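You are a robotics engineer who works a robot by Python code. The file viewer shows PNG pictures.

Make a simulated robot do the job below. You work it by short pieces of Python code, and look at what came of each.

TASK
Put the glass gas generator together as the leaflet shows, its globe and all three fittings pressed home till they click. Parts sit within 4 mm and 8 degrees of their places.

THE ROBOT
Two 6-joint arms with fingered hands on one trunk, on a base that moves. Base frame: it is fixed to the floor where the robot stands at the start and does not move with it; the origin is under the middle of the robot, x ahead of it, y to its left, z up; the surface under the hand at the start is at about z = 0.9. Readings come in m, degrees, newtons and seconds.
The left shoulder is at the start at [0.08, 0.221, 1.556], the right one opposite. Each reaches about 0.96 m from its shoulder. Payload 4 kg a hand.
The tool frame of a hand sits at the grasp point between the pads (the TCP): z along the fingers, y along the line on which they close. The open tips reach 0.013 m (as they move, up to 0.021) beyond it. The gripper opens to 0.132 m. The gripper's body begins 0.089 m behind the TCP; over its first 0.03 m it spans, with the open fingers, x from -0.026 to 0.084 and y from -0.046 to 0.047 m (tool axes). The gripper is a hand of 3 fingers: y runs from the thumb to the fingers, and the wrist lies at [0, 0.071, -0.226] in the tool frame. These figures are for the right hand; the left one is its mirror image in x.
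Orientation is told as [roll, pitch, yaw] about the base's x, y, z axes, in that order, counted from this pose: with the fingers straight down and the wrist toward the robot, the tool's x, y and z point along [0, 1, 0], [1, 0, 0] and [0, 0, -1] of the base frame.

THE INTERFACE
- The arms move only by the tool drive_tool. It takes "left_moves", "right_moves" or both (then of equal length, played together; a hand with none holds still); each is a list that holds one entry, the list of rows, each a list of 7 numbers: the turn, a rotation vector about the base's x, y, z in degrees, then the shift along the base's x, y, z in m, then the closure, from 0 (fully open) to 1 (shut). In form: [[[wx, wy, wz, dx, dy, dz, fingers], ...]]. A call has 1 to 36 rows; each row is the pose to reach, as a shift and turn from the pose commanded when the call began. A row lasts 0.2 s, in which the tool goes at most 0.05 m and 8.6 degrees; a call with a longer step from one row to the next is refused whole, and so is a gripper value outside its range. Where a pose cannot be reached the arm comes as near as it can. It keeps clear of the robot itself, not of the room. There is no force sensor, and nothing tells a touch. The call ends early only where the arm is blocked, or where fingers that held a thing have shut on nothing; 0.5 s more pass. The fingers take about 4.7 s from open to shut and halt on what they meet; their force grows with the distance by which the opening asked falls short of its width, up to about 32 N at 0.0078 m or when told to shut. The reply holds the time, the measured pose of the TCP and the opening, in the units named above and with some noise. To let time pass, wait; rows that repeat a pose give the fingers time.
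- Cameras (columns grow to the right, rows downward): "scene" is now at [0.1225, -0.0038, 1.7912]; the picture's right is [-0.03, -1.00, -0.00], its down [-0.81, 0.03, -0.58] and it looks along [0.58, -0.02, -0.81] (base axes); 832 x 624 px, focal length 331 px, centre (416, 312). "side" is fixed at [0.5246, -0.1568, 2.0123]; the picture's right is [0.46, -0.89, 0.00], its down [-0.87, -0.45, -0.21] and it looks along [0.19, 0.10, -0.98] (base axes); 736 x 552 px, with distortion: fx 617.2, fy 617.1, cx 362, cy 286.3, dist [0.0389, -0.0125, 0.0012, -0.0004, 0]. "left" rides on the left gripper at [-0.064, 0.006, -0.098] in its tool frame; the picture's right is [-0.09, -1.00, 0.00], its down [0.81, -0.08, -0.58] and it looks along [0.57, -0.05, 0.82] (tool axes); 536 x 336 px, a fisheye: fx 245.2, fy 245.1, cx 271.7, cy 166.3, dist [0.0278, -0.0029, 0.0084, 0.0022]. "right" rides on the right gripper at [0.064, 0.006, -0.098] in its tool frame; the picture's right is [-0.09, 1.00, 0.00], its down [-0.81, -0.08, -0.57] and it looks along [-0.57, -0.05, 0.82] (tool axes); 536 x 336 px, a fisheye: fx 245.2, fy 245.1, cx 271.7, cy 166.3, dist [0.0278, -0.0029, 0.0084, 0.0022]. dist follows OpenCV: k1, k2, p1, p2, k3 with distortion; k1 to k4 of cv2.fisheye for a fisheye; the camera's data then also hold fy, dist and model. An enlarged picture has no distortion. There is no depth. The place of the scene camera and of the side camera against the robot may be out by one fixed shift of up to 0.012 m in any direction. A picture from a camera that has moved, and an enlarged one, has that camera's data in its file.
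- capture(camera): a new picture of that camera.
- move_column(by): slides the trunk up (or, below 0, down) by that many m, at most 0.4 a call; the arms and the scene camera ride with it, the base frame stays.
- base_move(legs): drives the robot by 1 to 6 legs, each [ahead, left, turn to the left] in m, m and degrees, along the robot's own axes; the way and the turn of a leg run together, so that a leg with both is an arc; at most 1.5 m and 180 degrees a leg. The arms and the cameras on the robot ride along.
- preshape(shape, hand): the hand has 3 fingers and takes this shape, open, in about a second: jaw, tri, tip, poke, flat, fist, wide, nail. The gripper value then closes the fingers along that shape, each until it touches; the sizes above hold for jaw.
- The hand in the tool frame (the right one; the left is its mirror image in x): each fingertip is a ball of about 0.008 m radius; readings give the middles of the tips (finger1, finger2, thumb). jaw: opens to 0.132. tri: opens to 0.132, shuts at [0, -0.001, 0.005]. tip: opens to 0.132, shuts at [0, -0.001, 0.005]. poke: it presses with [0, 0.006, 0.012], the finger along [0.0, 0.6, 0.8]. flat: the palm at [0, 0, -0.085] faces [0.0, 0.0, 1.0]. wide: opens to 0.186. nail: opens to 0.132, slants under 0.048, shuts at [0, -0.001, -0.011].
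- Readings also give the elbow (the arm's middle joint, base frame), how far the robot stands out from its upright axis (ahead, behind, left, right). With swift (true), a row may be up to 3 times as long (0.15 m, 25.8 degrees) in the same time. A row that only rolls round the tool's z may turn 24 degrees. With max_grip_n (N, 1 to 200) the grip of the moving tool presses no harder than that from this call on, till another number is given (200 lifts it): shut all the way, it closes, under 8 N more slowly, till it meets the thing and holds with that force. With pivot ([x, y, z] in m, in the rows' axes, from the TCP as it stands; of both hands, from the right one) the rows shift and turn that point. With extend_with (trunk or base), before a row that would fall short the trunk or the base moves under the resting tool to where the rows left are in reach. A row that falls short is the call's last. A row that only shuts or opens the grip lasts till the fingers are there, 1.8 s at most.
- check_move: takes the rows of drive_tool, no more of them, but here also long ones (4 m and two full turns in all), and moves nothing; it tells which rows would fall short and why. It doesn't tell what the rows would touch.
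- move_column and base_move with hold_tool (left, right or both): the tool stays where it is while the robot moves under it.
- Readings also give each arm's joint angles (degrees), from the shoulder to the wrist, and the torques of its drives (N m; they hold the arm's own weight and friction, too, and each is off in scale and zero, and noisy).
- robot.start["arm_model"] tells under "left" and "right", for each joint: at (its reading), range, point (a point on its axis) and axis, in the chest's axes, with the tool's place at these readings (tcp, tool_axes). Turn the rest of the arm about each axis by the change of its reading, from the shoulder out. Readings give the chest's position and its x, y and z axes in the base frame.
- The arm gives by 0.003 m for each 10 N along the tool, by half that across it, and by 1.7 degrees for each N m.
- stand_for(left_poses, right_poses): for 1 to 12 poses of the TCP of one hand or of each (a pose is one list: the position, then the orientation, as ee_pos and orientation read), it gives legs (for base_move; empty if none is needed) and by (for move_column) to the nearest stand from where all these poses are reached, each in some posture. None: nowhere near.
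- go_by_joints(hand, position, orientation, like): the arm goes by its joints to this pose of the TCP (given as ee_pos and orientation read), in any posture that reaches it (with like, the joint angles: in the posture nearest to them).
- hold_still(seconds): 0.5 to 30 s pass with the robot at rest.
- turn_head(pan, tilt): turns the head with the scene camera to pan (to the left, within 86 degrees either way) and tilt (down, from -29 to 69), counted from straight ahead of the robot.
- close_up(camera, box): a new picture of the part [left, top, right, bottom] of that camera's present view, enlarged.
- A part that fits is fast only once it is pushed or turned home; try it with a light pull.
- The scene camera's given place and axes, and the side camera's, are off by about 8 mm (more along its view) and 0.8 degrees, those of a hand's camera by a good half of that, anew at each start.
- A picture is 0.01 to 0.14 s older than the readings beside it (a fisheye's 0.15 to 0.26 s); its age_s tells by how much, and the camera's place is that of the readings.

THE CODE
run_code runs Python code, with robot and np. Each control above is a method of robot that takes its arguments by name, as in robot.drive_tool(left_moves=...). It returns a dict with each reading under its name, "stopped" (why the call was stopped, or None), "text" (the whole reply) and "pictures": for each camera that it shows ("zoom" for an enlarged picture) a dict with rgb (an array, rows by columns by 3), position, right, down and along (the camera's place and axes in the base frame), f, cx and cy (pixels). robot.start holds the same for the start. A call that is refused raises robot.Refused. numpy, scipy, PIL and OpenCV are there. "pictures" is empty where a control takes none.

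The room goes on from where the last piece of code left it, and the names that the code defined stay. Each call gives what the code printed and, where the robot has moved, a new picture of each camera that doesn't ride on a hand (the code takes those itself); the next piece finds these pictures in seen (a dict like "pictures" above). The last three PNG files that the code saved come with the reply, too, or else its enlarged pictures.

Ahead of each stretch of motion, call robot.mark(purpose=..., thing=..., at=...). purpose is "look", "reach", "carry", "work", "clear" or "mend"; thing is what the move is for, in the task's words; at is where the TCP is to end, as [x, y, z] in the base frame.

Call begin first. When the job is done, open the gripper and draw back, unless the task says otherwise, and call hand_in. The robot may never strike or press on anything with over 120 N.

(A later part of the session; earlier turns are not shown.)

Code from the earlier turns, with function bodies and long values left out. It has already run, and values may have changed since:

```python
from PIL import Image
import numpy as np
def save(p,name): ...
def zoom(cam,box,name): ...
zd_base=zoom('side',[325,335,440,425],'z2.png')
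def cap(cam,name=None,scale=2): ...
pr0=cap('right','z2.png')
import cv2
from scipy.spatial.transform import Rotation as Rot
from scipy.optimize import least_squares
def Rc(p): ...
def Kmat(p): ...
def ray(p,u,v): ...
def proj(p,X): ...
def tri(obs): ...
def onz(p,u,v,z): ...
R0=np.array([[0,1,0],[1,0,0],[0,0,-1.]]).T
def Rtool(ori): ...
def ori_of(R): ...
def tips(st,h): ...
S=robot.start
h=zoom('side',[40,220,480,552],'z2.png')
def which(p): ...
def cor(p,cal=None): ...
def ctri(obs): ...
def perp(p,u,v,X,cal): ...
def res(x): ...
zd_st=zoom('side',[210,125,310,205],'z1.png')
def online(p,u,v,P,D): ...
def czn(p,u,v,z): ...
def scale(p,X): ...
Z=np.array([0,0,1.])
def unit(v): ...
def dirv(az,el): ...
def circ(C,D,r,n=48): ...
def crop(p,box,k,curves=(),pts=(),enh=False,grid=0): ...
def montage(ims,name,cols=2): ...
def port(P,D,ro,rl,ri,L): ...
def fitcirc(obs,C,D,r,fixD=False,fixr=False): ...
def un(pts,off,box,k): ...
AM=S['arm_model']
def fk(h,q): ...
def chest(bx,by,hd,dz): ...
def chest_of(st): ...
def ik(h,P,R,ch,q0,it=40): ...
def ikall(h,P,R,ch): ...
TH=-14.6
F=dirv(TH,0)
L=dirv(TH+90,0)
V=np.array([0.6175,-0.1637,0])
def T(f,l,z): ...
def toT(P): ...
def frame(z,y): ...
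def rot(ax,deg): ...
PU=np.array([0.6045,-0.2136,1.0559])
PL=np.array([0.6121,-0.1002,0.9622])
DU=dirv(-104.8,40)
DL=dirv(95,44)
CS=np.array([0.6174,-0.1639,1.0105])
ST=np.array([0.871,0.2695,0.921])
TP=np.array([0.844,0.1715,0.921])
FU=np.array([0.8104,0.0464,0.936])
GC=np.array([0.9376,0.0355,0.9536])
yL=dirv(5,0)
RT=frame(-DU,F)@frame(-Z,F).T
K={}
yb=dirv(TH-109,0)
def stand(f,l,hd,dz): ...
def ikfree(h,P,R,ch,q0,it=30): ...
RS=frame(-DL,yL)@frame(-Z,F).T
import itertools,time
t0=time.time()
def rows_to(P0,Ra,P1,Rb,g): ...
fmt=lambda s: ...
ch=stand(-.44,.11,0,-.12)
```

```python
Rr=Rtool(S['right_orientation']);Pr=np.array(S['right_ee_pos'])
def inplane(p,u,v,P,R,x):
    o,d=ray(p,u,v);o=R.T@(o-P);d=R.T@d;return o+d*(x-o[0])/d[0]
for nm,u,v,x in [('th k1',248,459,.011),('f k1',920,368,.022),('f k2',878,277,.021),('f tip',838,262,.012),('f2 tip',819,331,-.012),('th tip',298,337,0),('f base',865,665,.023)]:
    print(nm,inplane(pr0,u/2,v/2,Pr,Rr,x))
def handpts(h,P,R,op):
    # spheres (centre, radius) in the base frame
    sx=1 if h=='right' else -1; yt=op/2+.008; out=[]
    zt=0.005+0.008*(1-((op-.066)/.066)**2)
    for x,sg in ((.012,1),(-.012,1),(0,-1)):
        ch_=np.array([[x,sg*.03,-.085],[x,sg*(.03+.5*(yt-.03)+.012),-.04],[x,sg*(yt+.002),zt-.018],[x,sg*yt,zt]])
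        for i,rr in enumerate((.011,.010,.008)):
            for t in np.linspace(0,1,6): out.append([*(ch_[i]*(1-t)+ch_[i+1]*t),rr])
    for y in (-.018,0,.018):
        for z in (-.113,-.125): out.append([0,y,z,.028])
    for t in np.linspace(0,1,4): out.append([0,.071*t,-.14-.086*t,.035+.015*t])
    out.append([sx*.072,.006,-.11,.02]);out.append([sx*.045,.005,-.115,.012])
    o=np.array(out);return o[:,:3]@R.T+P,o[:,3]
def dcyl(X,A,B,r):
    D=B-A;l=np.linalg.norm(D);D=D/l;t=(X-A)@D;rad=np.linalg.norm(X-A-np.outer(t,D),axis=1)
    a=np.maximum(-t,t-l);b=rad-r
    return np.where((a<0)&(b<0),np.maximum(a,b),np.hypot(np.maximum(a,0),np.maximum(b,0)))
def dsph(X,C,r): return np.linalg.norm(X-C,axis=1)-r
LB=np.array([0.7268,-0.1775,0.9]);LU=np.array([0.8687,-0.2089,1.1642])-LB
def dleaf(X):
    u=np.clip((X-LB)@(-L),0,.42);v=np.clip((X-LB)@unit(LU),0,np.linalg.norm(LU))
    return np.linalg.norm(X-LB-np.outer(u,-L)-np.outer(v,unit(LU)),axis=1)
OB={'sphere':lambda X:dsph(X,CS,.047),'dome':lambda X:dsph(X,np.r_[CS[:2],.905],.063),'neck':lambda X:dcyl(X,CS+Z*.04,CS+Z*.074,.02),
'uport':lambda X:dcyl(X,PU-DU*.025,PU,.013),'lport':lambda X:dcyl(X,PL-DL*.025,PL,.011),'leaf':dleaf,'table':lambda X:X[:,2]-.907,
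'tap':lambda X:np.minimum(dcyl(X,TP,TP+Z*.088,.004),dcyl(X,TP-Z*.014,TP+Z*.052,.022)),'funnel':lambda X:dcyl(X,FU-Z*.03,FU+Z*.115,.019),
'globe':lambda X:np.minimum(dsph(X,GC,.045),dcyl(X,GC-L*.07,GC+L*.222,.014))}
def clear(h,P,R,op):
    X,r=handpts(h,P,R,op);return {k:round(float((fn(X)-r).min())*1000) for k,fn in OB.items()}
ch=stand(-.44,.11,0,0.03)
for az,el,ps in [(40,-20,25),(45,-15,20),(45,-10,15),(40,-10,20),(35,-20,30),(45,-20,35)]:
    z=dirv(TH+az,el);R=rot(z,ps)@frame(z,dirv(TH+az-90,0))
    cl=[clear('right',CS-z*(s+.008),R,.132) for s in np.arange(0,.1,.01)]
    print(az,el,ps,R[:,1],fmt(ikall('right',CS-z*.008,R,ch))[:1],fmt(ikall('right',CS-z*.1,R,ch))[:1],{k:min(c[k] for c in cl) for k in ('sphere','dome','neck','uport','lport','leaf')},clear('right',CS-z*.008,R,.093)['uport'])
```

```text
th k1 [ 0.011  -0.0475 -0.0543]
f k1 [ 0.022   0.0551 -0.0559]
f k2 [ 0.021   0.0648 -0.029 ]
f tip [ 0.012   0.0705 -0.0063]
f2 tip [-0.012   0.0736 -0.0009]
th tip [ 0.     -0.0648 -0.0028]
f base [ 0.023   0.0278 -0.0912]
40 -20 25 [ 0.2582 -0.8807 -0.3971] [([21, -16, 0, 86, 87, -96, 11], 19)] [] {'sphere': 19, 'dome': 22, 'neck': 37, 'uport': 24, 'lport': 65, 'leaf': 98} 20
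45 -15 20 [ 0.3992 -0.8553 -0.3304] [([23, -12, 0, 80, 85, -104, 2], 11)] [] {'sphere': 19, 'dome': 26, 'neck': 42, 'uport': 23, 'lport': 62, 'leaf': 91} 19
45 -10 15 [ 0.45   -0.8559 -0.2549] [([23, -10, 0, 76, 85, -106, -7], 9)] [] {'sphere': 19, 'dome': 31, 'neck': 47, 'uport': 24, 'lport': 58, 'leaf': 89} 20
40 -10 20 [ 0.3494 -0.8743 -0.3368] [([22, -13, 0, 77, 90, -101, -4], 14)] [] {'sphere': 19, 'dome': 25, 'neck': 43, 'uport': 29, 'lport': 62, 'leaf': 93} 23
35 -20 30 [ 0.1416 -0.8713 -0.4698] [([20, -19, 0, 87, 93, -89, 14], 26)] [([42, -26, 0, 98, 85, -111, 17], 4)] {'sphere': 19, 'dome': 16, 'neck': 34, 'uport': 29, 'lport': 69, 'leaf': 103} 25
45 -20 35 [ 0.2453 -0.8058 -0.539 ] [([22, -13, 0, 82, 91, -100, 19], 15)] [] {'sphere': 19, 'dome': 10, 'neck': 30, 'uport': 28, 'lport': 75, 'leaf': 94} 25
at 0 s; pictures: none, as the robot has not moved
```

```python
from scipy.spatial.transform import Slerp
from scipy.ndimage import gaussian_filter1d
ST_=S
CMD={}
def sync(st,hs=('left','right')):
    global ST_; ST_=st
    for hh in hs: CMD[hh]=[np.array(st[hh+'_ee_pos']),Rtool(st[hh+'_orientation']),CMD[hh][2] if hh in CMD else 0.]
sync(S)
def pose(hh,st=None): st=st or ST_; return np.array(st[hh+'_ee_pos']),Rtool(st[hh+'_orientation'])
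def ang(Ra,Rb): return np.degrees(Rot.from_matrix(Rb@Ra.T).magnitude())
def path(hh,wps,n=None,v=.035,w=7.,smooth=.06,g=None,ease=True,start=None):
    st=start or CMD[hh]
    Ps=np.array([st[0]]+[x[0] for x in wps]);Rs=[st[1]]+[x[1] for x in wps]
    c=np.r_[0,np.cumsum([max(np.linalg.norm(Ps[i+1]-Ps[i])/v,ang(Rs[i],Rs[i+1])/w,1e-3)*(wps[i][2] if len(wps[i])>2 else 1) for i in range(len(wps))])]
    if n is None: n=int(np.ceil(c[-1]*(1.2 if ease else 1)))+(1 if ease else 0)
    u=np.linspace(0,c[-1],401);P=np.c_[[np.interp(u,c,Ps[:,k]) for k in range(3)]].T
    Q=Slerp(c,Rot.from_matrix(Rs))(u).as_quat()
    for i in range(1,401):
        if Q[i]@Q[i-1]<0:Q[i]*=-1
    A=np.c_[P,Q]
    if len(wps)>1 and smooth: A=gaussian_filter1d(np.r_[2*A[0]-A[:0:-1],A,2*A[-1]-A[-2::-1]],400*smooth,axis=0)[400:801]
    t=(np.arange(n)+.5)/n;sp=np.minimum(1,np.minimum(t,1-t)/.2+.15) if ease else np.ones(n);s=np.cumsum(sp)/sp.sum()
    B=np.c_[[np.interp(s*400,np.arange(401),A[:,k]) for k in range(7)]].T
    gg=st[2] if g is None else g
    return [[b[:3],Rot.from_quat(b[3:]).as_matrix(),gg] for b in B]
def rows(hh,pl): return [[rows_to(CMD[hh][0],CMD[hh][1],p[0],p[1],float(p[2])) for p in pl]]
def pad(a,n): return a+[a[-1]]*(n-len(a))
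def kw(left,right):
    n=max(len(left or []),len(right or []));k={}
    if left:k['left_moves']=rows('left',pad(left,n))
    if right:k['right_moves']=rows('right',pad(right,n))
    return k
def sim(hh,pl,ch=None,q=None,obs=True):
    ch=ch or chest_of(ST_);q=ST_[hh+'_joint angles'] if q is None else q;ms=[];dq=0;cl=[]
    for p in pl:
        q2,m=ikfree(hh,p[0],p[1],ch,q);dq=max(dq,np.abs(q2-np.array(q)).max());q=q2;ms.append(round(m));cl.append(clear(hh,p[0],p[1],.132*(1-p[2])))
    print(hh,len(pl),'margins',ms,'maxdq',round(dq),'q',np.round(q))
    if obs: print('  clear',{k:min(c[k] for c in cl) for k in cl[0]})
    return q
def check(left=None,right=None):
    if left: sim('left',left)
    if right: sim('right',right)
    print(robot.check_move(**kw(left,right))['text'])
def show(st=None):
    st=st or ST_
    print('t',st['time'],'stopped',st['stopped'],'chest',st['chest position'],st['robot x, y, heading'])
    for hh in ('left','right'): print(hh,st[hh+'_ee_pos'],st[hh+'_orientation'],'open',st[hh+'_opening'],'err mm',np.round((np.array(st[hh+'_ee_pos'])-CMD[hh][0])*1000,1),'q',st[hh+'_joint angles'],'tq',st[hh+'_joint torques'])
def go(left=None,right=None,**k):
    global ST_
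    r=robot.drive_tool(**kw(left,right),**k);ST_=r
    if left:CMD['left']=list(left[-1])
    if right:CMD['right']=list(right[-1])
    show(r)
    if r['stopped']: print(r['text'])
    return r
def mark(p,t,at): robot.mark(purpose=p,thing=t,at=[round(float(x),4) for x in at])
BT=T(-.44,.11,0);RB=rot(Z,TH)
def back(P,R): return RB.T@(P-BT),RB.T@R
def holdR(az,el,ps): z=dirv(TH+az,el);return rot(z,ps)@frame(z,dirv(TH+az-90,0))
RpreL=rot(L,-14)@frame(-Z,F);PpreL=ST-F*.025+Z*.08
RpreR=holdR(22,-22,22);PpreR=CS-holdR(35,-20,25)[:,2]*.095
PaL,RaL=back(PpreL-Z*.03,RpreL);PaR,RaR=back(PpreR-Z*.03,RpreR)
print(PaL,PaR,ang(R0,RaR))
pr=path('right',[(CMD['right'][0]+[-.05,.03,.04],rot([0,1,0],-28)@R0),(PaR,RaR)])
pl=path('left',[(PaL,RaL)],n=len(pr),g=.76)
check(pl,pr)
```

```text
[0.5511 0.3731 0.971 ] [ 0.3668 -0.1614  1.013 ] 108.22182173608046
left 24 margins [0, -1, -2, -3, -3, -4, -5, -5, -5, -6, -6, -6, -6, -6, -6, -6, -6, -5, -5, -5, -5, -5, -5, -4] maxdq 3 q [  17.   20.    0.   75.   -9. -119.  -20.]
  clear {'sphere': 251, 'dome': 265, 'neck': 275, 'uport': 317, 'lport': 242, 'leaf': 359, 'table': 16, 'tap': 176, 'funnel': 188, 'globe': 292}
right 24 margins [-1, -2, -3, -3, -1, 0, 0, 0, -1, -1, -1, -1, 0, 2, 3, 5, 7, 9, 11, 14, 16, 18, 19, 20] maxdq 11 q [ 38. -33.   0. 104.  84. -95.  11.]
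  clear {'sphere': 107, 'dome': 142, 'neck': 128, 'uport': 89, 'lport': 208, 'leaf': 34, 'table': 22, 'tap': 529, 'funnel': 404, 'globe': 434}
left hand would fall short: row 2, 3, 4, 5, 6, 7, 8, 9, 10, 11, 12, 13, 14, 15, 16, 17, 18, 19, 20, 21, 22, 23, 24 (row 2: joint 5 at its end (1 is at the shoulder); short by 0.004 m and 0.0 degrees; no clear posture reaches the last pose from here; it does with the base -0.071 m ahead and 0.071 to the left; it does with the tool turned by [10.0, -11.0, 3.0] degrees about the base axes; with extend_with the robot looks for a place from which the rows are in reach)
right hand would fall short: row 1, 2, 3, 4, 5, 6, 7, 8, 9, 10, 11, 12, 13, 14, 15, 16, 17, 18, 19, 20, 21, 22, 23, 24 (row 1: joint 5 at its end (1 is at the shoulder); short by 0.004 m and 1.0 degrees; the last pose is in reach with the trunk moved by -0.75 m; with extend_with the robot looks for a place from which the rows are in reach)
left fingertips at the last pose, as now bent (base frame): [[0.623, 0.361, 0.985], [0.623, 0.385, 0.985], [0.478, 0.373, 0.95]]
right fingertips at the last pose, as now bent (base frame): [[0.391, -0.23, 0.998], [0.38, -0.225, 0.977], [0.352, -0.092, 1.04]]
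at 0 s; pictures: scene, side
```

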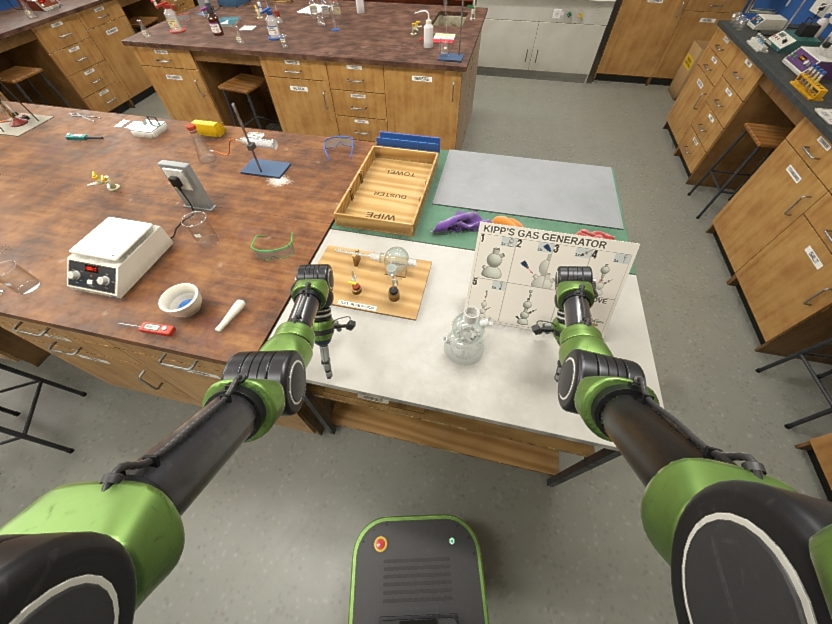

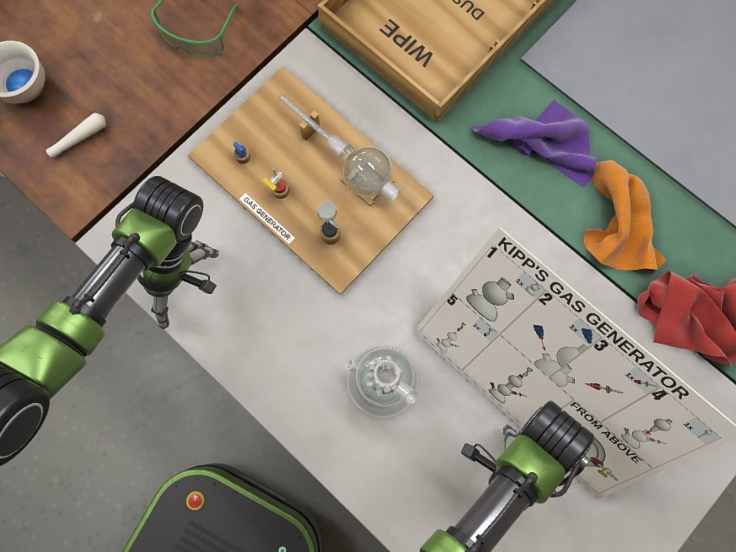

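```python
def fkb(hh,q,ch): p,R,_,_=fk(hh,q);U,_,Vt=np.linalg.svd(ch[1]@R);return ch[0]+ch[1]@p,U@Vt
def jwps(hh,P,R,qseed=None,m=6,start=None,q0=None,ch=None,lift=0):
    ch=ch or chest_of(ST_);st=start or CMD[hh]
    qa,_=ikfree(hh,st[0],st[1],ch,ST_[hh+'_joint angles'] if q0 is None else q0);qb,mg=ikfree(hh,P,R,ch,qa if qseed is None else qseed)
    out=[]
    for t in np.linspace(0,1,m+1)[1:-1]:
        p,Rr=fkb(hh,qa+(qb-qa)*t,ch);out.append((p+Z*lift*4*t*(1-t),Rr))
    return out+[(np.array(P),R)]
def chk1(hh,P,R):
    t=robot.check_move(**{hh+'_moves':[[rows_to(CMD[hh][0],CMD[hh][1],P,R,CMD[hh][2])]]})['text'];return t.split('\n')[0][:170]
for f_,l_ in [(-.44,.11),(-.45,.11),(-.455,.12)]:
  BT=T(f_,l_,0);ch=stand(f_,l_,0,.03);print(f_,l_)
  for hz,pit in [(.024,0),(.044,0),(.06,0),(.08,8),(.10,15)]:
    P=ST+Z*hz;R=rot(L,-pit)@frame(-Z,F)
    print(hz,pit,np.round(ikfree('left',P,R,ch,[0,40,0,40,0,-110,0])[0]),chk1('left',*back(P-Z*.03,R)))
```

```text
-0.44 0.11
0.024 0 [  15.   44.    0.   22.  -10. -105.  -14.] every row is in reach
0.044 0 [  15.   39.    0.   35.  -10. -113.  -16.] left hand would fall short: row 1 (row 1: joint 5 at its end (1 is at the shoulder); short by 0.116 m and 0.0 degrees; another posture of the arm reaches the last pose; w
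0.06 0 [  15.   38.    0.   41.  -11. -117.  -17.] left hand would fall short: row 1 (row 1: joint 5 at its end (1 is at the shoulder); short by 0.145 m and 0.0 degrees; no clear posture reaches the last pose from here; i
0.08 8 [  16.   29.    0.   61.  -10. -120.  -18.] left hand would fall short: row 1 (row 1: joint 5 at its end (1 is at the shoulder); short by 0.153 m and 8.0 degrees; no clear posture reaches the last pose from here; i
0.1 15 [  17.   23.    0.   73.   -8. -120.  -19.] left hand would fall short: row 1 (row 1: joint 5 at its end (1 is at the shoulder); short by 0.16 m and 15.0 degrees; no clear posture reaches the last pose from here; i
-0.45 0.11
0.024 0 [  15.   46.    0.   18.  -10. -103.  -14.] left hand would fall short: row 1 (row 1: the arm is stretched; short by 0.02 m and 0.0 degrees; no clear posture reaches the last pose from here; it does with the base 0
0.044 0 [  15.   44.    0.   27.  -10. -109.  -15.] every row is in reach
0.06 0 [  15.   41.    0.   35.  -10. -115.  -16.] left hand would fall short: row 1 (row 1: joint 5 at its end (1 is at the shoulder); short by 0.134 m and 0.0 degrees; another posture of the arm reaches the last pose; w
0.08 8 [  16.   31.    0.   57.   -9. -119.  -18.] left hand would fall short: row 1 (row 1: joint 5 at its end (1 is at the shoulder); short by 0.151 m and 8.0 degrees; no clear posture reaches the last pose from here; i
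0.1 15 [  16.   25.    0.   70.   -8. -119.  -19.] left hand would fall short: row 1 (row 1: joint 5 at its end (1 is at the shoulder); short by 0.158 m and 15.0 degrees; no clear posture reaches the last pose from here; 
-0.455 0.12
0.024 0 [  14.   45.    0.   22.   -9. -105.  -13.] left hand would fall short: row 1 (row 1: the arm is stretched; short by 0.022 m and 0.0 degrees; no clear posture reaches the last pose from here; it does with the base 
0.044 0 [  14.   45.    0.   24.   -9. -108.  -13.] every row is in reach
0.06 0 [  14.   42.    0.   34.  -10. -114.  -15.] left hand would fall short: row 1 (row 1: joint 5 at its end (1 is at the shoulder); short by 0.119 m and 0.0 degrees; another posture of the arm reaches the last pose; w
0.08 8 [  14.   31.    0.   57.   -9. -119.  -17.] left hand would fall short: row 1 (row 1: joint 5 at its end (1 is at the shoulder); short by 0.141 m and 7.0 degrees; no clear posture reaches the last pose from here; i
0.1 15 [  15.   25.    0.   70.   -7. -119.  -17.] left hand would fall short: row 1 (row 1: joint 5 at its end (1 is at the shoulder); short by 0.148 m and 14.0 degrees; no clear posture reaches the last pose from here;
at 0 s; pictures: scene, side
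```

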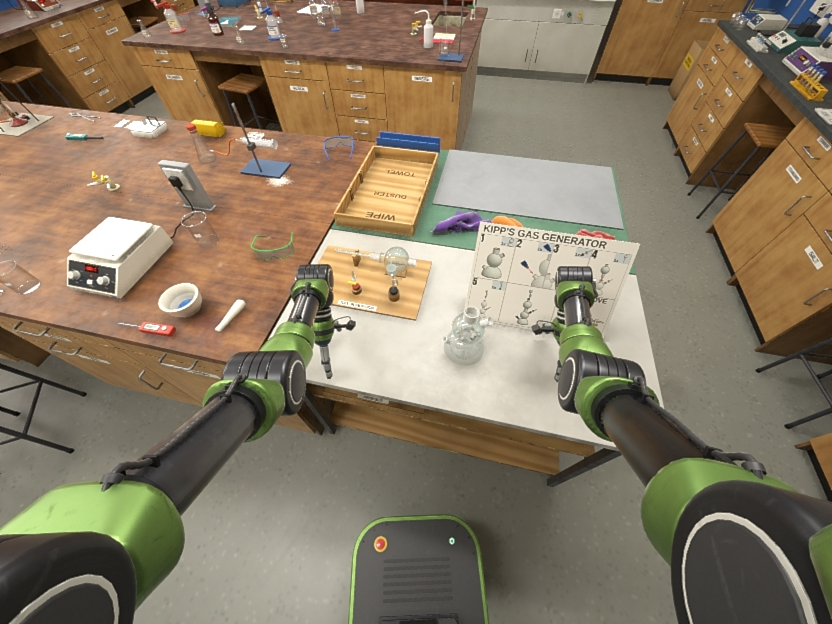

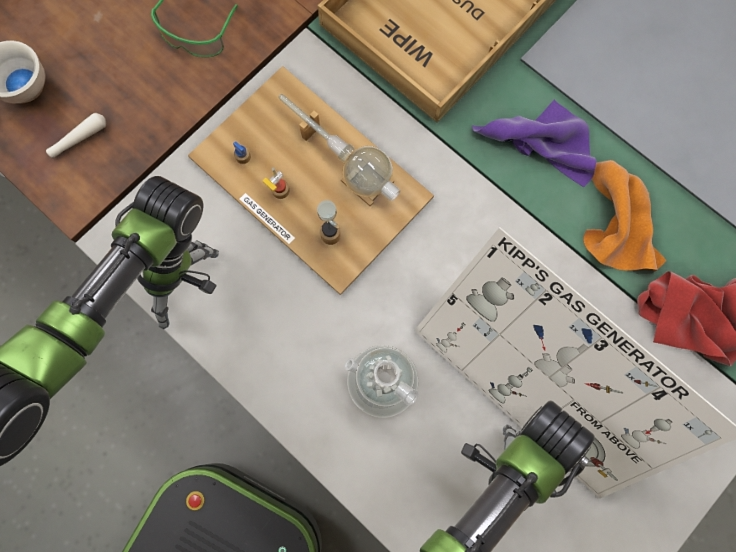

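```python
BT=T(-.443,.11,0);ch=stand(-.443,.11,0,.03)
for df,hz,pit in [(0,.08,20),(0,.08,30),(-.02,.08,30),(.02,.08,10),(.02,.08,20),(0.0,.07,20)]:
    print(df,hz,pit,np.round(ikfree('left',ST+F*df+Z*hz,rot(L,-pit)@frame(-Z,F),ch,[0,40,0,40,0,-110,0])[0]))
RpreL=rot(L,-20)@frame(-Z,F);PpreL=ST+Z*.075
PaL,RaL=back(PpreL-Z*.03,RpreL);PaR,RaR=back(PpreR-Z*.03,RpreR)
pr=path('right',jwps('right',PaR,RaR,[38,-33,0,104,84,-95,11]))
pl=path('left',jwps('left',PaL,RaL),n=len(pr),g=.76)
print(np.array([p[0] for p in pr])[::2]);print(np.array([p[0] for p in pl])[::2])
check(pl,pr)
```

```text
0 0.08 20 [  17.   21.    0.   74.   -6. -114.  -19.]
0 0.08 30 [  19.   14.    0.   82.   -3. -106.  -19.]
-0.02 0.08 30 [  20.   11.    0.   86.   -3. -107.  -20.]
0.02 0.08 10 [  15.   32.    0.   56.   -9. -117.  -17.]
0.02 0.08 20 [  17.   24.    0.   69.   -6. -112.  -18.]
0.0 0.07 20 [  17.   21.    0.   72.   -6. -112.  -19.]
[[ 0.5651 -0.3939  0.936 ]
 [ 0.5472 -0.3718  0.9103]
 [ 0.5202 -0.3374  0.8797]
 [ 0.4944 -0.3027  0.864 ]
 [ 0.47   -0.2695  0.8629]
 [ 0.4471 -0.239   0.8749]
 [ 0.4254 -0.2122  0.8985]
 [ 0.4048 -0.19    0.9327]
 [ 0.3851 -0.1728  0.9757]
 [ 0.3725 -0.1634  1.0064]]
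[[0.601  0.2235 0.9418]
 [0.6028 0.2355 0.9414]
 [0.6048 0.254  0.9413]
 [0.6052 0.2726 0.9423]
 [0.6041 0.291  0.9442]
 [0.6014 0.3092 0.9472]
 [0.5973 0.3269 0.9511]
 [0.5918 0.3441 0.9558]
 [0.585  0.3605 0.9613]
 [0.5801 0.3709 0.9652]]
left 20 margins [0, 0, 0, 0, 0, 0, 1, 1, 1, 1, 1, 1, 1, 2, 2, 2, 2, 2, 2, 2] maxdq 2 q [  17.   21.    0.   73.   -6. -113.  -19.]
  clear {'sphere': 251, 'dome': 265, 'neck': 276, 'uport': 318, 'lport': 243, 'leaf': 360, 'table': 14, 'tap': 176, 'funnel': 188, 'globe': 291}
right 20 margins [1, 1, 2, 3, 4, 6, 7, 8, 9, 10, 12, 13, 14, 15, 16, 17, 18, 19, 20, 21] maxdq 6 q [ 37. -33.   0. 104.  85. -94.  11.]
  clear {'sphere': 95, 'dome': 92, 'neck': 125, 'uport': 86, 'lport': 177, 'leaf': 31, 'table': -67, 'tap': 521, 'funnel': 402, 'globe': 433}
right hand would fall short: row 17, 18, 19, 20 (row 17: the arm would meet the robot's body; short by 0.006 m and 2.0 degrees; the last pose is in reach with the trunk moved by -0.75 m; with extend_with the robot looks for a place from which the rows are in reach)
left fingertips at the last pose, as now bent (base frame): [[0.649, 0.361, 0.987], [0.649, 0.385, 0.987], [0.509, 0.373, 0.938]]
right fingertips at the last pose, as now bent (base frame): [[0.394, -0.23, 0.998], [0.383, -0.225, 0.977], [0.355, -0.092, 1.04]]
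at 0 s; pictures: scene, side
```

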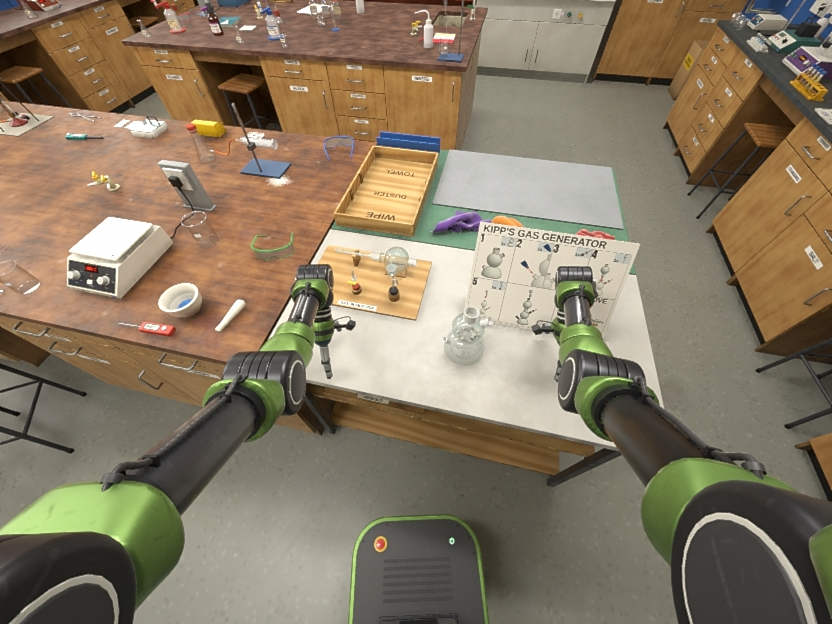

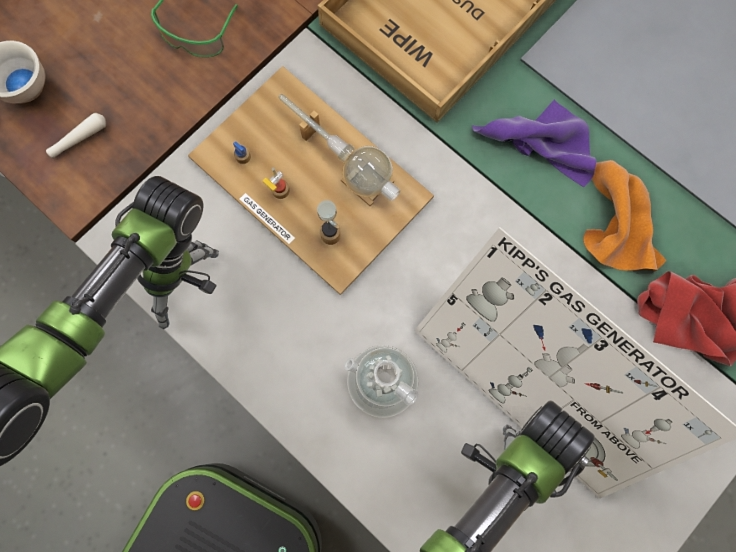

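```python
def plan(hh,P,R,qseed=None,m=7,start=None,q0=None,ch=None,op=(.132,.132),gap=.03,skip=(),held=None,zmin=None,qm=3,extra=None):
    ch=ch or chest_of(ST_);st=start or CMD[hh]
    qa,_=ikfree(hh,st[0],st[1],ch,ST_[hh+'_joint angles'] if q0 is None else q0);qb,mg=ikfree(hh,P,R,ch,qa if qseed is None else qseed)
    idx=[0,1,3,4,5,6];rg=np.array(AM[hh]['range'])[idx];ts=np.linspace(0,1,m+1)
    lo=rg[:,0]+qm;hi=rg[:,1]-qm;lo[1]=min(-20,qa[1],qb[1]);lo[2]=min(24,qa[3],qb[3])
    obs=[fn for k,fn in OB.items() if k not in skip]+(extra or [])
    def cl(p,Rr,t):
        X,r=handpts(hh,p,Rr,op[0]+(op[1]-op[0])*t)
        if held is not None: X=np.r_[X,held[:,:3]@Rr.T+p];r=np.r_[r,held[:,3]]
        return np.array([(fn(X)-r).min() for fn in obs])
    ca,cb=cl(st[0],st[1],0),cl(np.array(P),R,1)
    cache={}
    def node(i,x):
        key=(i,x.tobytes())
        if key not in cache:
            q=np.zeros(7);q[idx]=x;p,Rr=fkb(hh,q,ch)
            need=np.minimum(gap,np.minimum(ca+.015*i,cb+.015*(m-i)))
            cache[key]=(p,Rr,np.r_[np.maximum(0,need-cl(p,Rr,ts[i])),max(0,(zmin or 0)-p[2])])
        return cache[key]
    def rs(x):
        Q=np.r_[[qa[idx]],x.reshape(-1,6),[qb[idx]]];N=[node(i,Q[i]) for i in range(m+1)]
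        Pp=np.array([n[0] for n in N]);Rm=np.array([n[1].ravel() for n in N])
        return np.r_[np.diff(Q,axis=0).ravel()*.002,np.diff(Q,2,axis=0).ravel()*.002,np.diff(Pp,axis=0).ravel(),np.diff(Pp,2,axis=0).ravel(),np.diff(Rm,axis=0).ravel()*.1,np.concatenate([n[2] for n in N[1:-1]])*6]
    x0=np.clip(qa[idx]+np.outer(ts[1:-1],(qb-qa)[idx]),lo+.01,hi-.01).ravel()
    s=least_squares(rs,x0,bounds=(np.tile(lo,m-1),np.tile(hi,m-1)),max_nfev=40,diff_step=1e-4)
    out=[]
    for x in s.x.reshape(-1,6):
        q=np.zeros(7);q[idx]=x;out.append(fkb(hh,q,ch))
    plan.q=qb
    return out+[(np.array(P),R)]
Rh=holdR(35,-20,25);Ph=CS-Rh[:,2]*.008
for nm,P,R in [('hold',Ph,Rh),('pre1',CS-Rh[:,2]*.07,Rh),('pre2',T(-.01,-.14,1.08),holdR(15,-25,25)),('pre3',T(-.03,-.11,1.06),holdR(20,-25,25)),('pre4',T(-.03,-.08,1.06),holdR(25,-40,30))]:
    Pa,Ra=back(P-Z*.03,R);w=plan('right',Pa,Ra,[30,-20,0,90,84,-95,11]);pr=path('right',w)
    print(nm,np.round(plan.q),clear('right',P,R,.132));print(robot.check_move(**kw(None,pr))['text'][:200])
```

```text
hold [ 19. -18.   0.  88.  90. -90.  11.] {'sphere': 19, 'dome': 22, 'neck': 37, 'uport': 25, 'lport': 64, 'leaf': 103, 'table': 57, 'tap': 340, 'funnel': 227, 'globe': 316}
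every row is in reach
right fingertips at the last pose, as now bent (base frame): [[0.475, -0.175, 0.965], [0.463, -0.171, 0.944], [0.408, -0.05, 1.014]]
pre1 [  33.  -24.    0.   95.   85. -103.   13.] {'sphere': 43, 'dome': 61, 'neck': 56, 'uport': 44, 'lport': 103, 'leaf': 155, 'table': 78, 'tap': 395, 'funnel': 284, 'globe': 378}
every row is in reach
right fingertips at the last pose, as now bent (base frame): [[0.427, -0.208, 0.986], [0.415, -0.204, 0.965], [0.36, -0.084, 1.035]]
pre2 [ 43. -24.   0. 107.  85. -93.  27.] {'sphere': 64, 'dome': 142, 'neck': 48, 'uport': 41, 'lport': 176, 'leaf': 160, 'table': 125, 'tap': 464, 'funnel': 331, 'globe': 395}
every row is in reach
right fingertips at the last pose, as now bent (base frame): [[0.446, -0.321, 1.032], [0.434, -0.313, 1.012], [0.43, -0.18, 1.079]]
pre3 [ 42. -25.   0. 104.  84. -96.  23.] {'sphere': 38, 'dome': 118, 'neck': 27, 'uport': 28, 'lport': 142, 'leaf': 163, 'table': 105, 'tap': 440, 'funnel': 314, 'globe': 387}
every row is in reach
right fingertips at the last pose, as now bent (base frame): [[0.432, -0.289, 1.012], [0.42, -0.283, 0.992], [0.404, -0.15, 1.059]]
pre4 [ 31. -26.   0. 113.  76. -90.  44.] {'sphere': 27, 'dome': 112, 'neck': 6, 'uport': 38, 'lport': 124, 'leaf': 164, 'table': 105, 'tap': 411, 'funnel': 285, 'globe': 365}
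right hand would fall short: row 21 (row 21: the arm would meet the robot's body; short by 0.003 m and 1.0 degrees; the last pose is in reach with the trunk moved by -0.2 m; with extend_with the robot
at 0 s; pictures: scene, side
```

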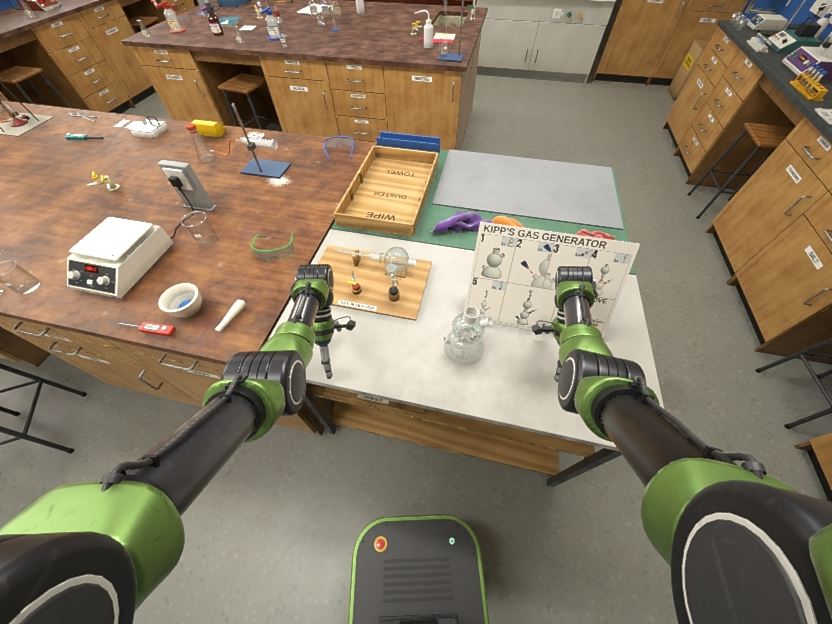

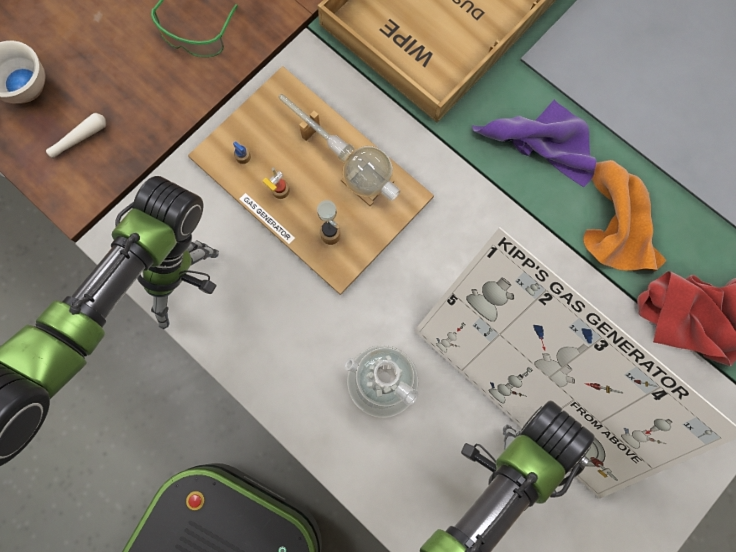

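```python
PpreR=CS-Rh[:,2]*.072-L*.004;RpreR=Rh
PaL,RaL=back(PpreL,RpreL);PaR,RaR=back(PpreR,RpreR)
th=np.radians(TH);A=np.array([[np.sin(th),-(1-np.cos(th))],[1-np.cos(th),np.sin(th)]])/th
leg=np.linalg.solve(A,BT[:2]);print(leg)
for t in np.linspace(.1,1,7):
    a_=th*t;Bt=np.r_[np.array([[np.sin(a_),-(1-np.cos(a_))],[1-np.cos(a_),np.sin(a_)]])/th@leg,0];Rt=rot(Z,TH*t)
    print(round(t,2),min(clear('right',Bt+Rt@PaR,Rt@RaR,.132).values()),min(clear('left',Bt+Rt@PaL,Rt@RaL,.03).values()),Bt+Rt@PaL)
mark('reach','blue stopper',PpreL)
r=robot.move_column(by=0.03);sync(r);show()
pr=path('right',plan('right',PaR,RaR,[30,-20,0,90,84,-95,11],gap=.04))
pl=path('left',jwps('left',PaL,RaL),n=len(pr),g=.76)
print(np.array([p[0] for p in pr])[::2])
sim('left',pl);sim('right',pr)
t=robot.check_move(**kw(pl,pr))['text'];print(t)
if 'fall short' not in t: go(pl,pr)
```

```text
[0.2084 0.0817]
0.1 79 63 [0.6094 0.3661 0.996 ]
0.25 79 63 [0.6544 0.3542 0.996 ]
0.4 79 63 [0.699  0.3406 0.996 ]
0.55 73 63 [0.743  0.3253 0.996 ]
0.7 60 63 [0.7863 0.3084 0.996 ]
0.85 52 63 [0.829  0.2897 0.996 ]
1.0 44 63 [0.871  0.2695 0.996 ]
t 1.2 stopped None chest [0.007, -0.0007, 1.5865] [0.0028, 0.0009, -0.2]
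left [0.6035, 0.22, 0.971] [0.1, 0.0, 0.0] open 0.1317 err mm [0. 0. 0.] q [0.0, 39.1, 0.0, 36.9, 0.0, -116.0, 0.0] tq [-0.54, 19.45, -0.7, 4.09, -0.06, -0.85, -0.07]
right [0.5696, -0.4001, 0.9718] [0.2, 0.0, -0.1] open 0.1318 err mm [0. 0. 0.] q [17.7, 37.4, 0.0, 40.2, -12.5, -115.7, -19.3] tq [1.44, 18.2, -0.83, 6.32, 0.02, -0.66, -0.09]
[[ 0.571  -0.3982  0.9718]
 [ 0.5776 -0.3891  0.9718]
 [ 0.5842 -0.3732  0.9726]
 [ 0.5795 -0.3511  0.9757]
 [ 0.5623 -0.3227  0.9804]
 [ 0.5338 -0.2891  0.9874]
 [ 0.4982 -0.2531  0.9973]
 [ 0.4594 -0.2167  1.0096]
 [ 0.4194 -0.1808  1.0235]
 [ 0.3931 -0.1579  1.0331]]
left 20 margins [1, 1, 1, 1, 1, 1, 1, 1, 2, 2, 2, 2, 2, 2, 2, 2, 2, 2, 2, 2] maxdq 3 q [  17.   20.    0.   73.   -6. -113.  -19.]
  clear {'sphere': 255, 'dome': 277, 'neck': 275, 'uport': 318, 'lport': 254, 'leaf': 366, 'table': 42, 'tap': 176, 'funnel': 190, 'globe': 292}
right 20 margins [1, 1, 1, 2, 2, 2, 2, 2, 2, 2, 3, 3, 3, 4, 5, 6, 8, 9, 10, 10] maxdq 6 q [  35.  -24.    0.   95.   85. -105.   12.]
  clear {'sphere': 93, 'dome': 98, 'neck': 126, 'uport': 91, 'lport': 162, 'leaf': 41, 'table': 38, 'tap': 506, 'funnel': 402, 'globe': 416}
every row is in reach
left fingertips at the last pose, as now bent (base frame): [[0.646, 0.362, 1.018], [0.646, 0.386, 1.018], [0.506, 0.374, 0.968]]
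right fingertips at the last pose, as now bent (base frame): [[0.425, -0.212, 1.016], [0.413, -0.208, 0.996], [0.358, -0.087, 1.065]]
t 6.6 stopped None chest [0.0027, 0.0003, 1.5848] [0.0028, 0.0009, -0.2]
left [0.5744, 0.3745, 0.9981] [-0.2, -20.1, -0.1] open 0.0314 err mm [-4.7  1.4  2.1] q [17.7, 19.8, 0.0, 74.7, -6.4, -113.5, -19.4] tq [-0.85, 14.77, -0.2, 5.26, -0.13, -0.44, -0.07]
right [0.3847, -0.1514, 1.0353] [67.8, 23.4, -64.0] open 0.1318 err mm [-2.8  1.6  0.2] q [34.8, -24.3, 0.0, 96.2, 84.6, -104.7, 12.9] tq [1.64, -0.47, -0.7, 6.53, 1.0, -0.46, -0.17]
at 7 s; pictures: scene, side
```

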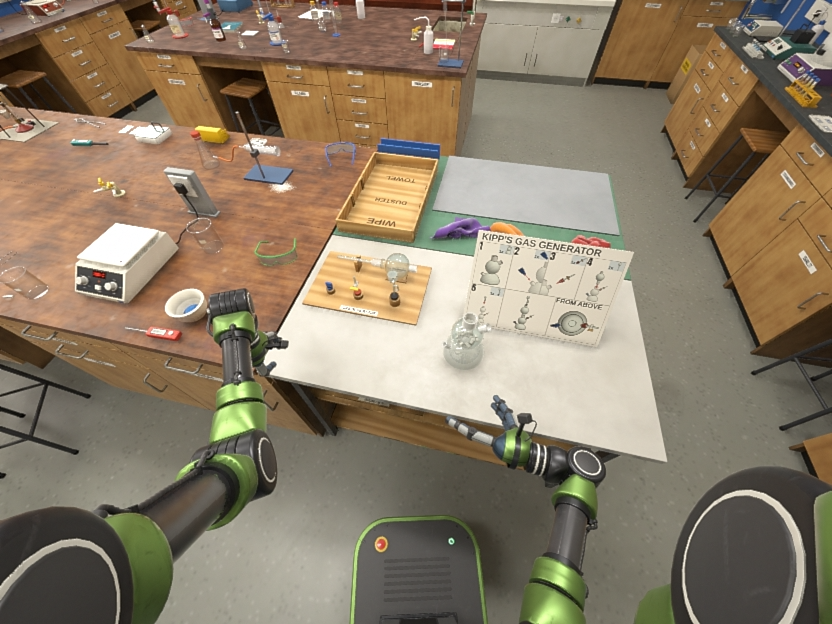

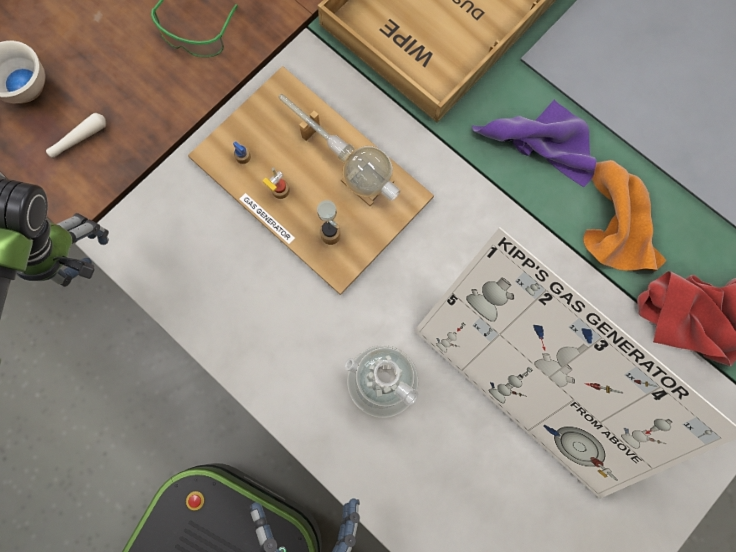

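```python
S1=ST_
zoom('scene',[545,295,610,348],'z1.png')
zs_st=zoom('scene',[310,268,375,316],'z2.png')
zs_b1=zoom('scene',[428,305,508,370],'z3.png')
for k in range(3): print(robot.capture(camera='scene')['pictures']['scene']['position'])
r=robot.capture(camera='left');print(r.keys());print(r['text'])
print(ST_['left_fingertips'])
```

```text
[ 0.1192 -0.0022  1.8211]
[ 0.1192 -0.0022  1.8211]
[ 0.1192 -0.0022  1.8211]
dict_keys(['stopped', 'text', 'taken', 'pictures'])
taken
[[-0.0117, 0.0245, 0.0044], [0.0122, 0.0237, 0.0053], [0.0001, -0.0248, 0.0031]]
at 7 s; pictures: z1.png, z2.png, z3.png
```

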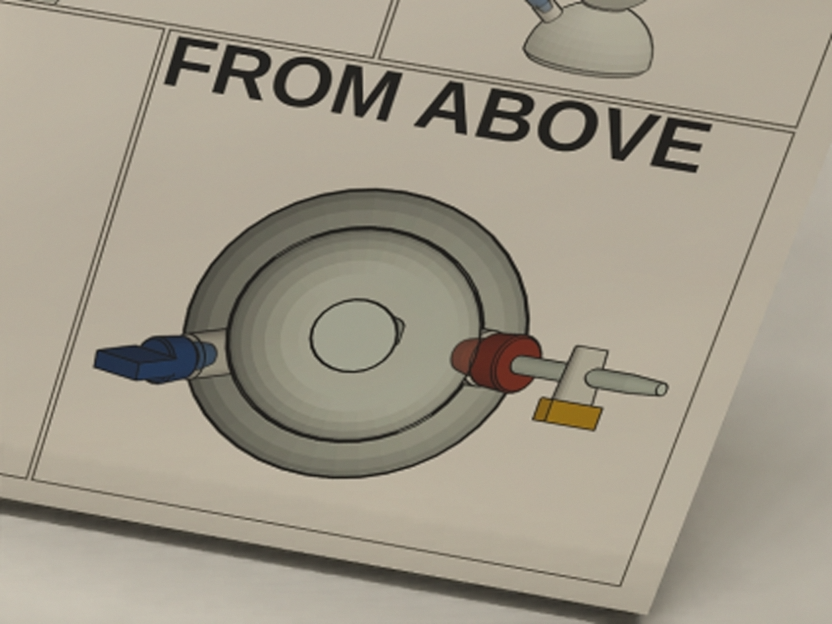

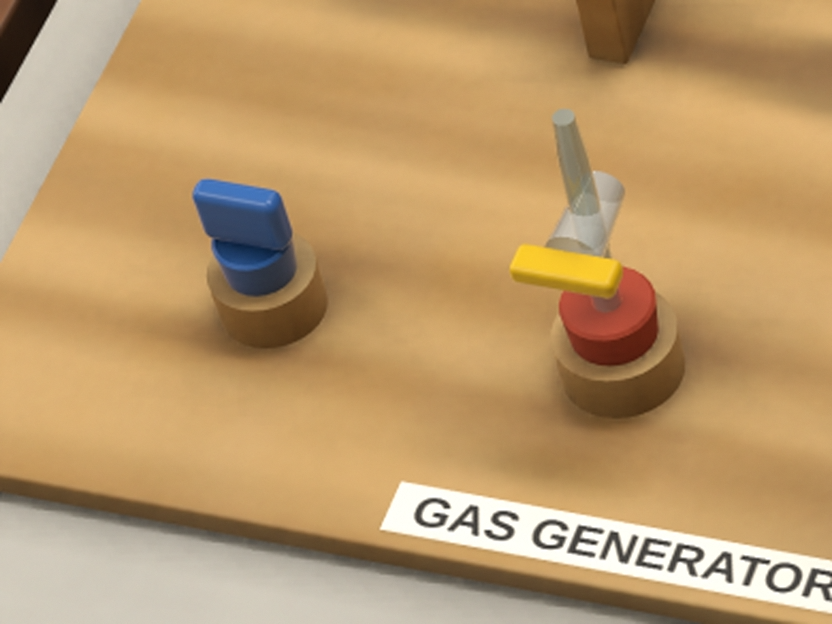

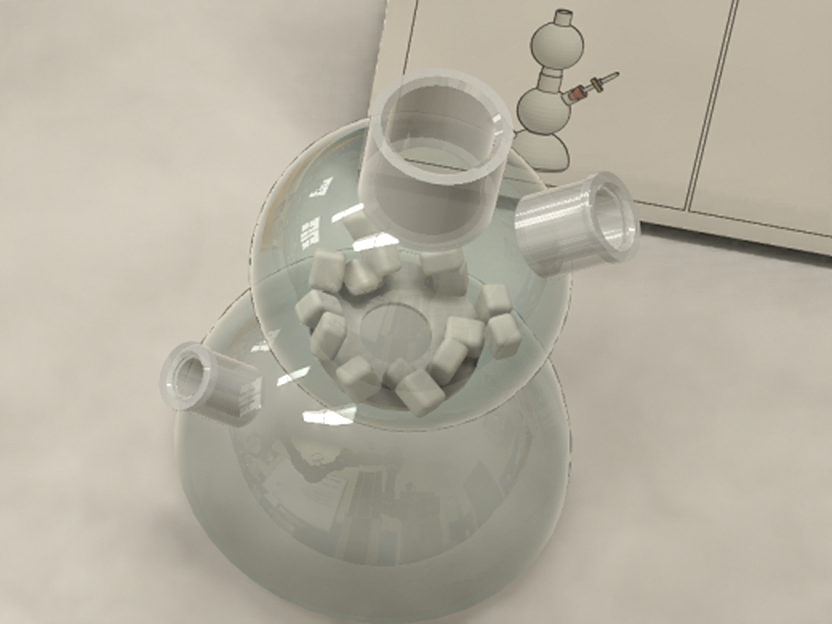

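```python
print('tab top',ctri([(zs_st,238,189),(zd_st,221,142)]),'holder top',ctri([(zs_st,263,272),(zd_st,242,192)]),'tap tip',ctri([(zs_st,564,117),(zd_st,458,301)]))
print('top',ctri([(zs_b1,441,126),(zd_base,394,232)]),scale(zs_st,ST))
c1=zoom('side',[20,195,130,290],'z1.png');c2=zoom('scene',[435,385,545,470],'z2.png');c3=zoom('side',[240,470,370,552],'t.png');c4=zoom('scene',[235,320,315,385],'t2.png')
hl1=cap('left','z3.png')
montage([Image.open(n).resize((552,414)) for n in ('z1.png','z2.png','t.png','t2.png')],'z2.png')
mark('reach','blue stopper',PpreL)
r=robot.base_move(legs=[[float(leg[0]),float(leg[1]),TH]]);sync(r);show()
```

```text
tab top (array([0.8699, 0.2677, 0.9543]), [0.0002, 0.0002]) holder top (array([0.8709, 0.2689, 0.9193]), [0.0005, 0.0005]) tap tip (array([0.8436, 0.1717, 1.0079]), [0.0002, 0.0002])
top (array([ 0.6175, -0.1631,  1.084 ]), [0.0001, 0.0001]) 0.2700110118744414
t 9.3 stopped None chest [0.2151, 0.0543, 1.5866] [0.2143, 0.0544, -14.7]
left [0.8648, 0.2713, 0.9984] [-0.2, -20.0, -14.7] open 0.0315 err mm [0. 0. 0.] q [17.7, 19.7, 0.0, 74.9, -6.4, -113.6, -19.5] tq [-0.9, 16.07, -0.27, 4.59, -0.12, -0.29, -0.05]
right [0.548, -0.1901, 1.0372] [68.1, 23.4, -78.6] open 0.1318 err mm [0. 0. 0.] q [34.8, -24.4, 0.0, 96.4, 84.6, -104.7, 12.9] tq [1.03, 0.42, -0.82, 6.04, 1.17, -0.31, -0.16]
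at 9 s; pictures: scene, side, t2.png, z3.png, z2.png
```

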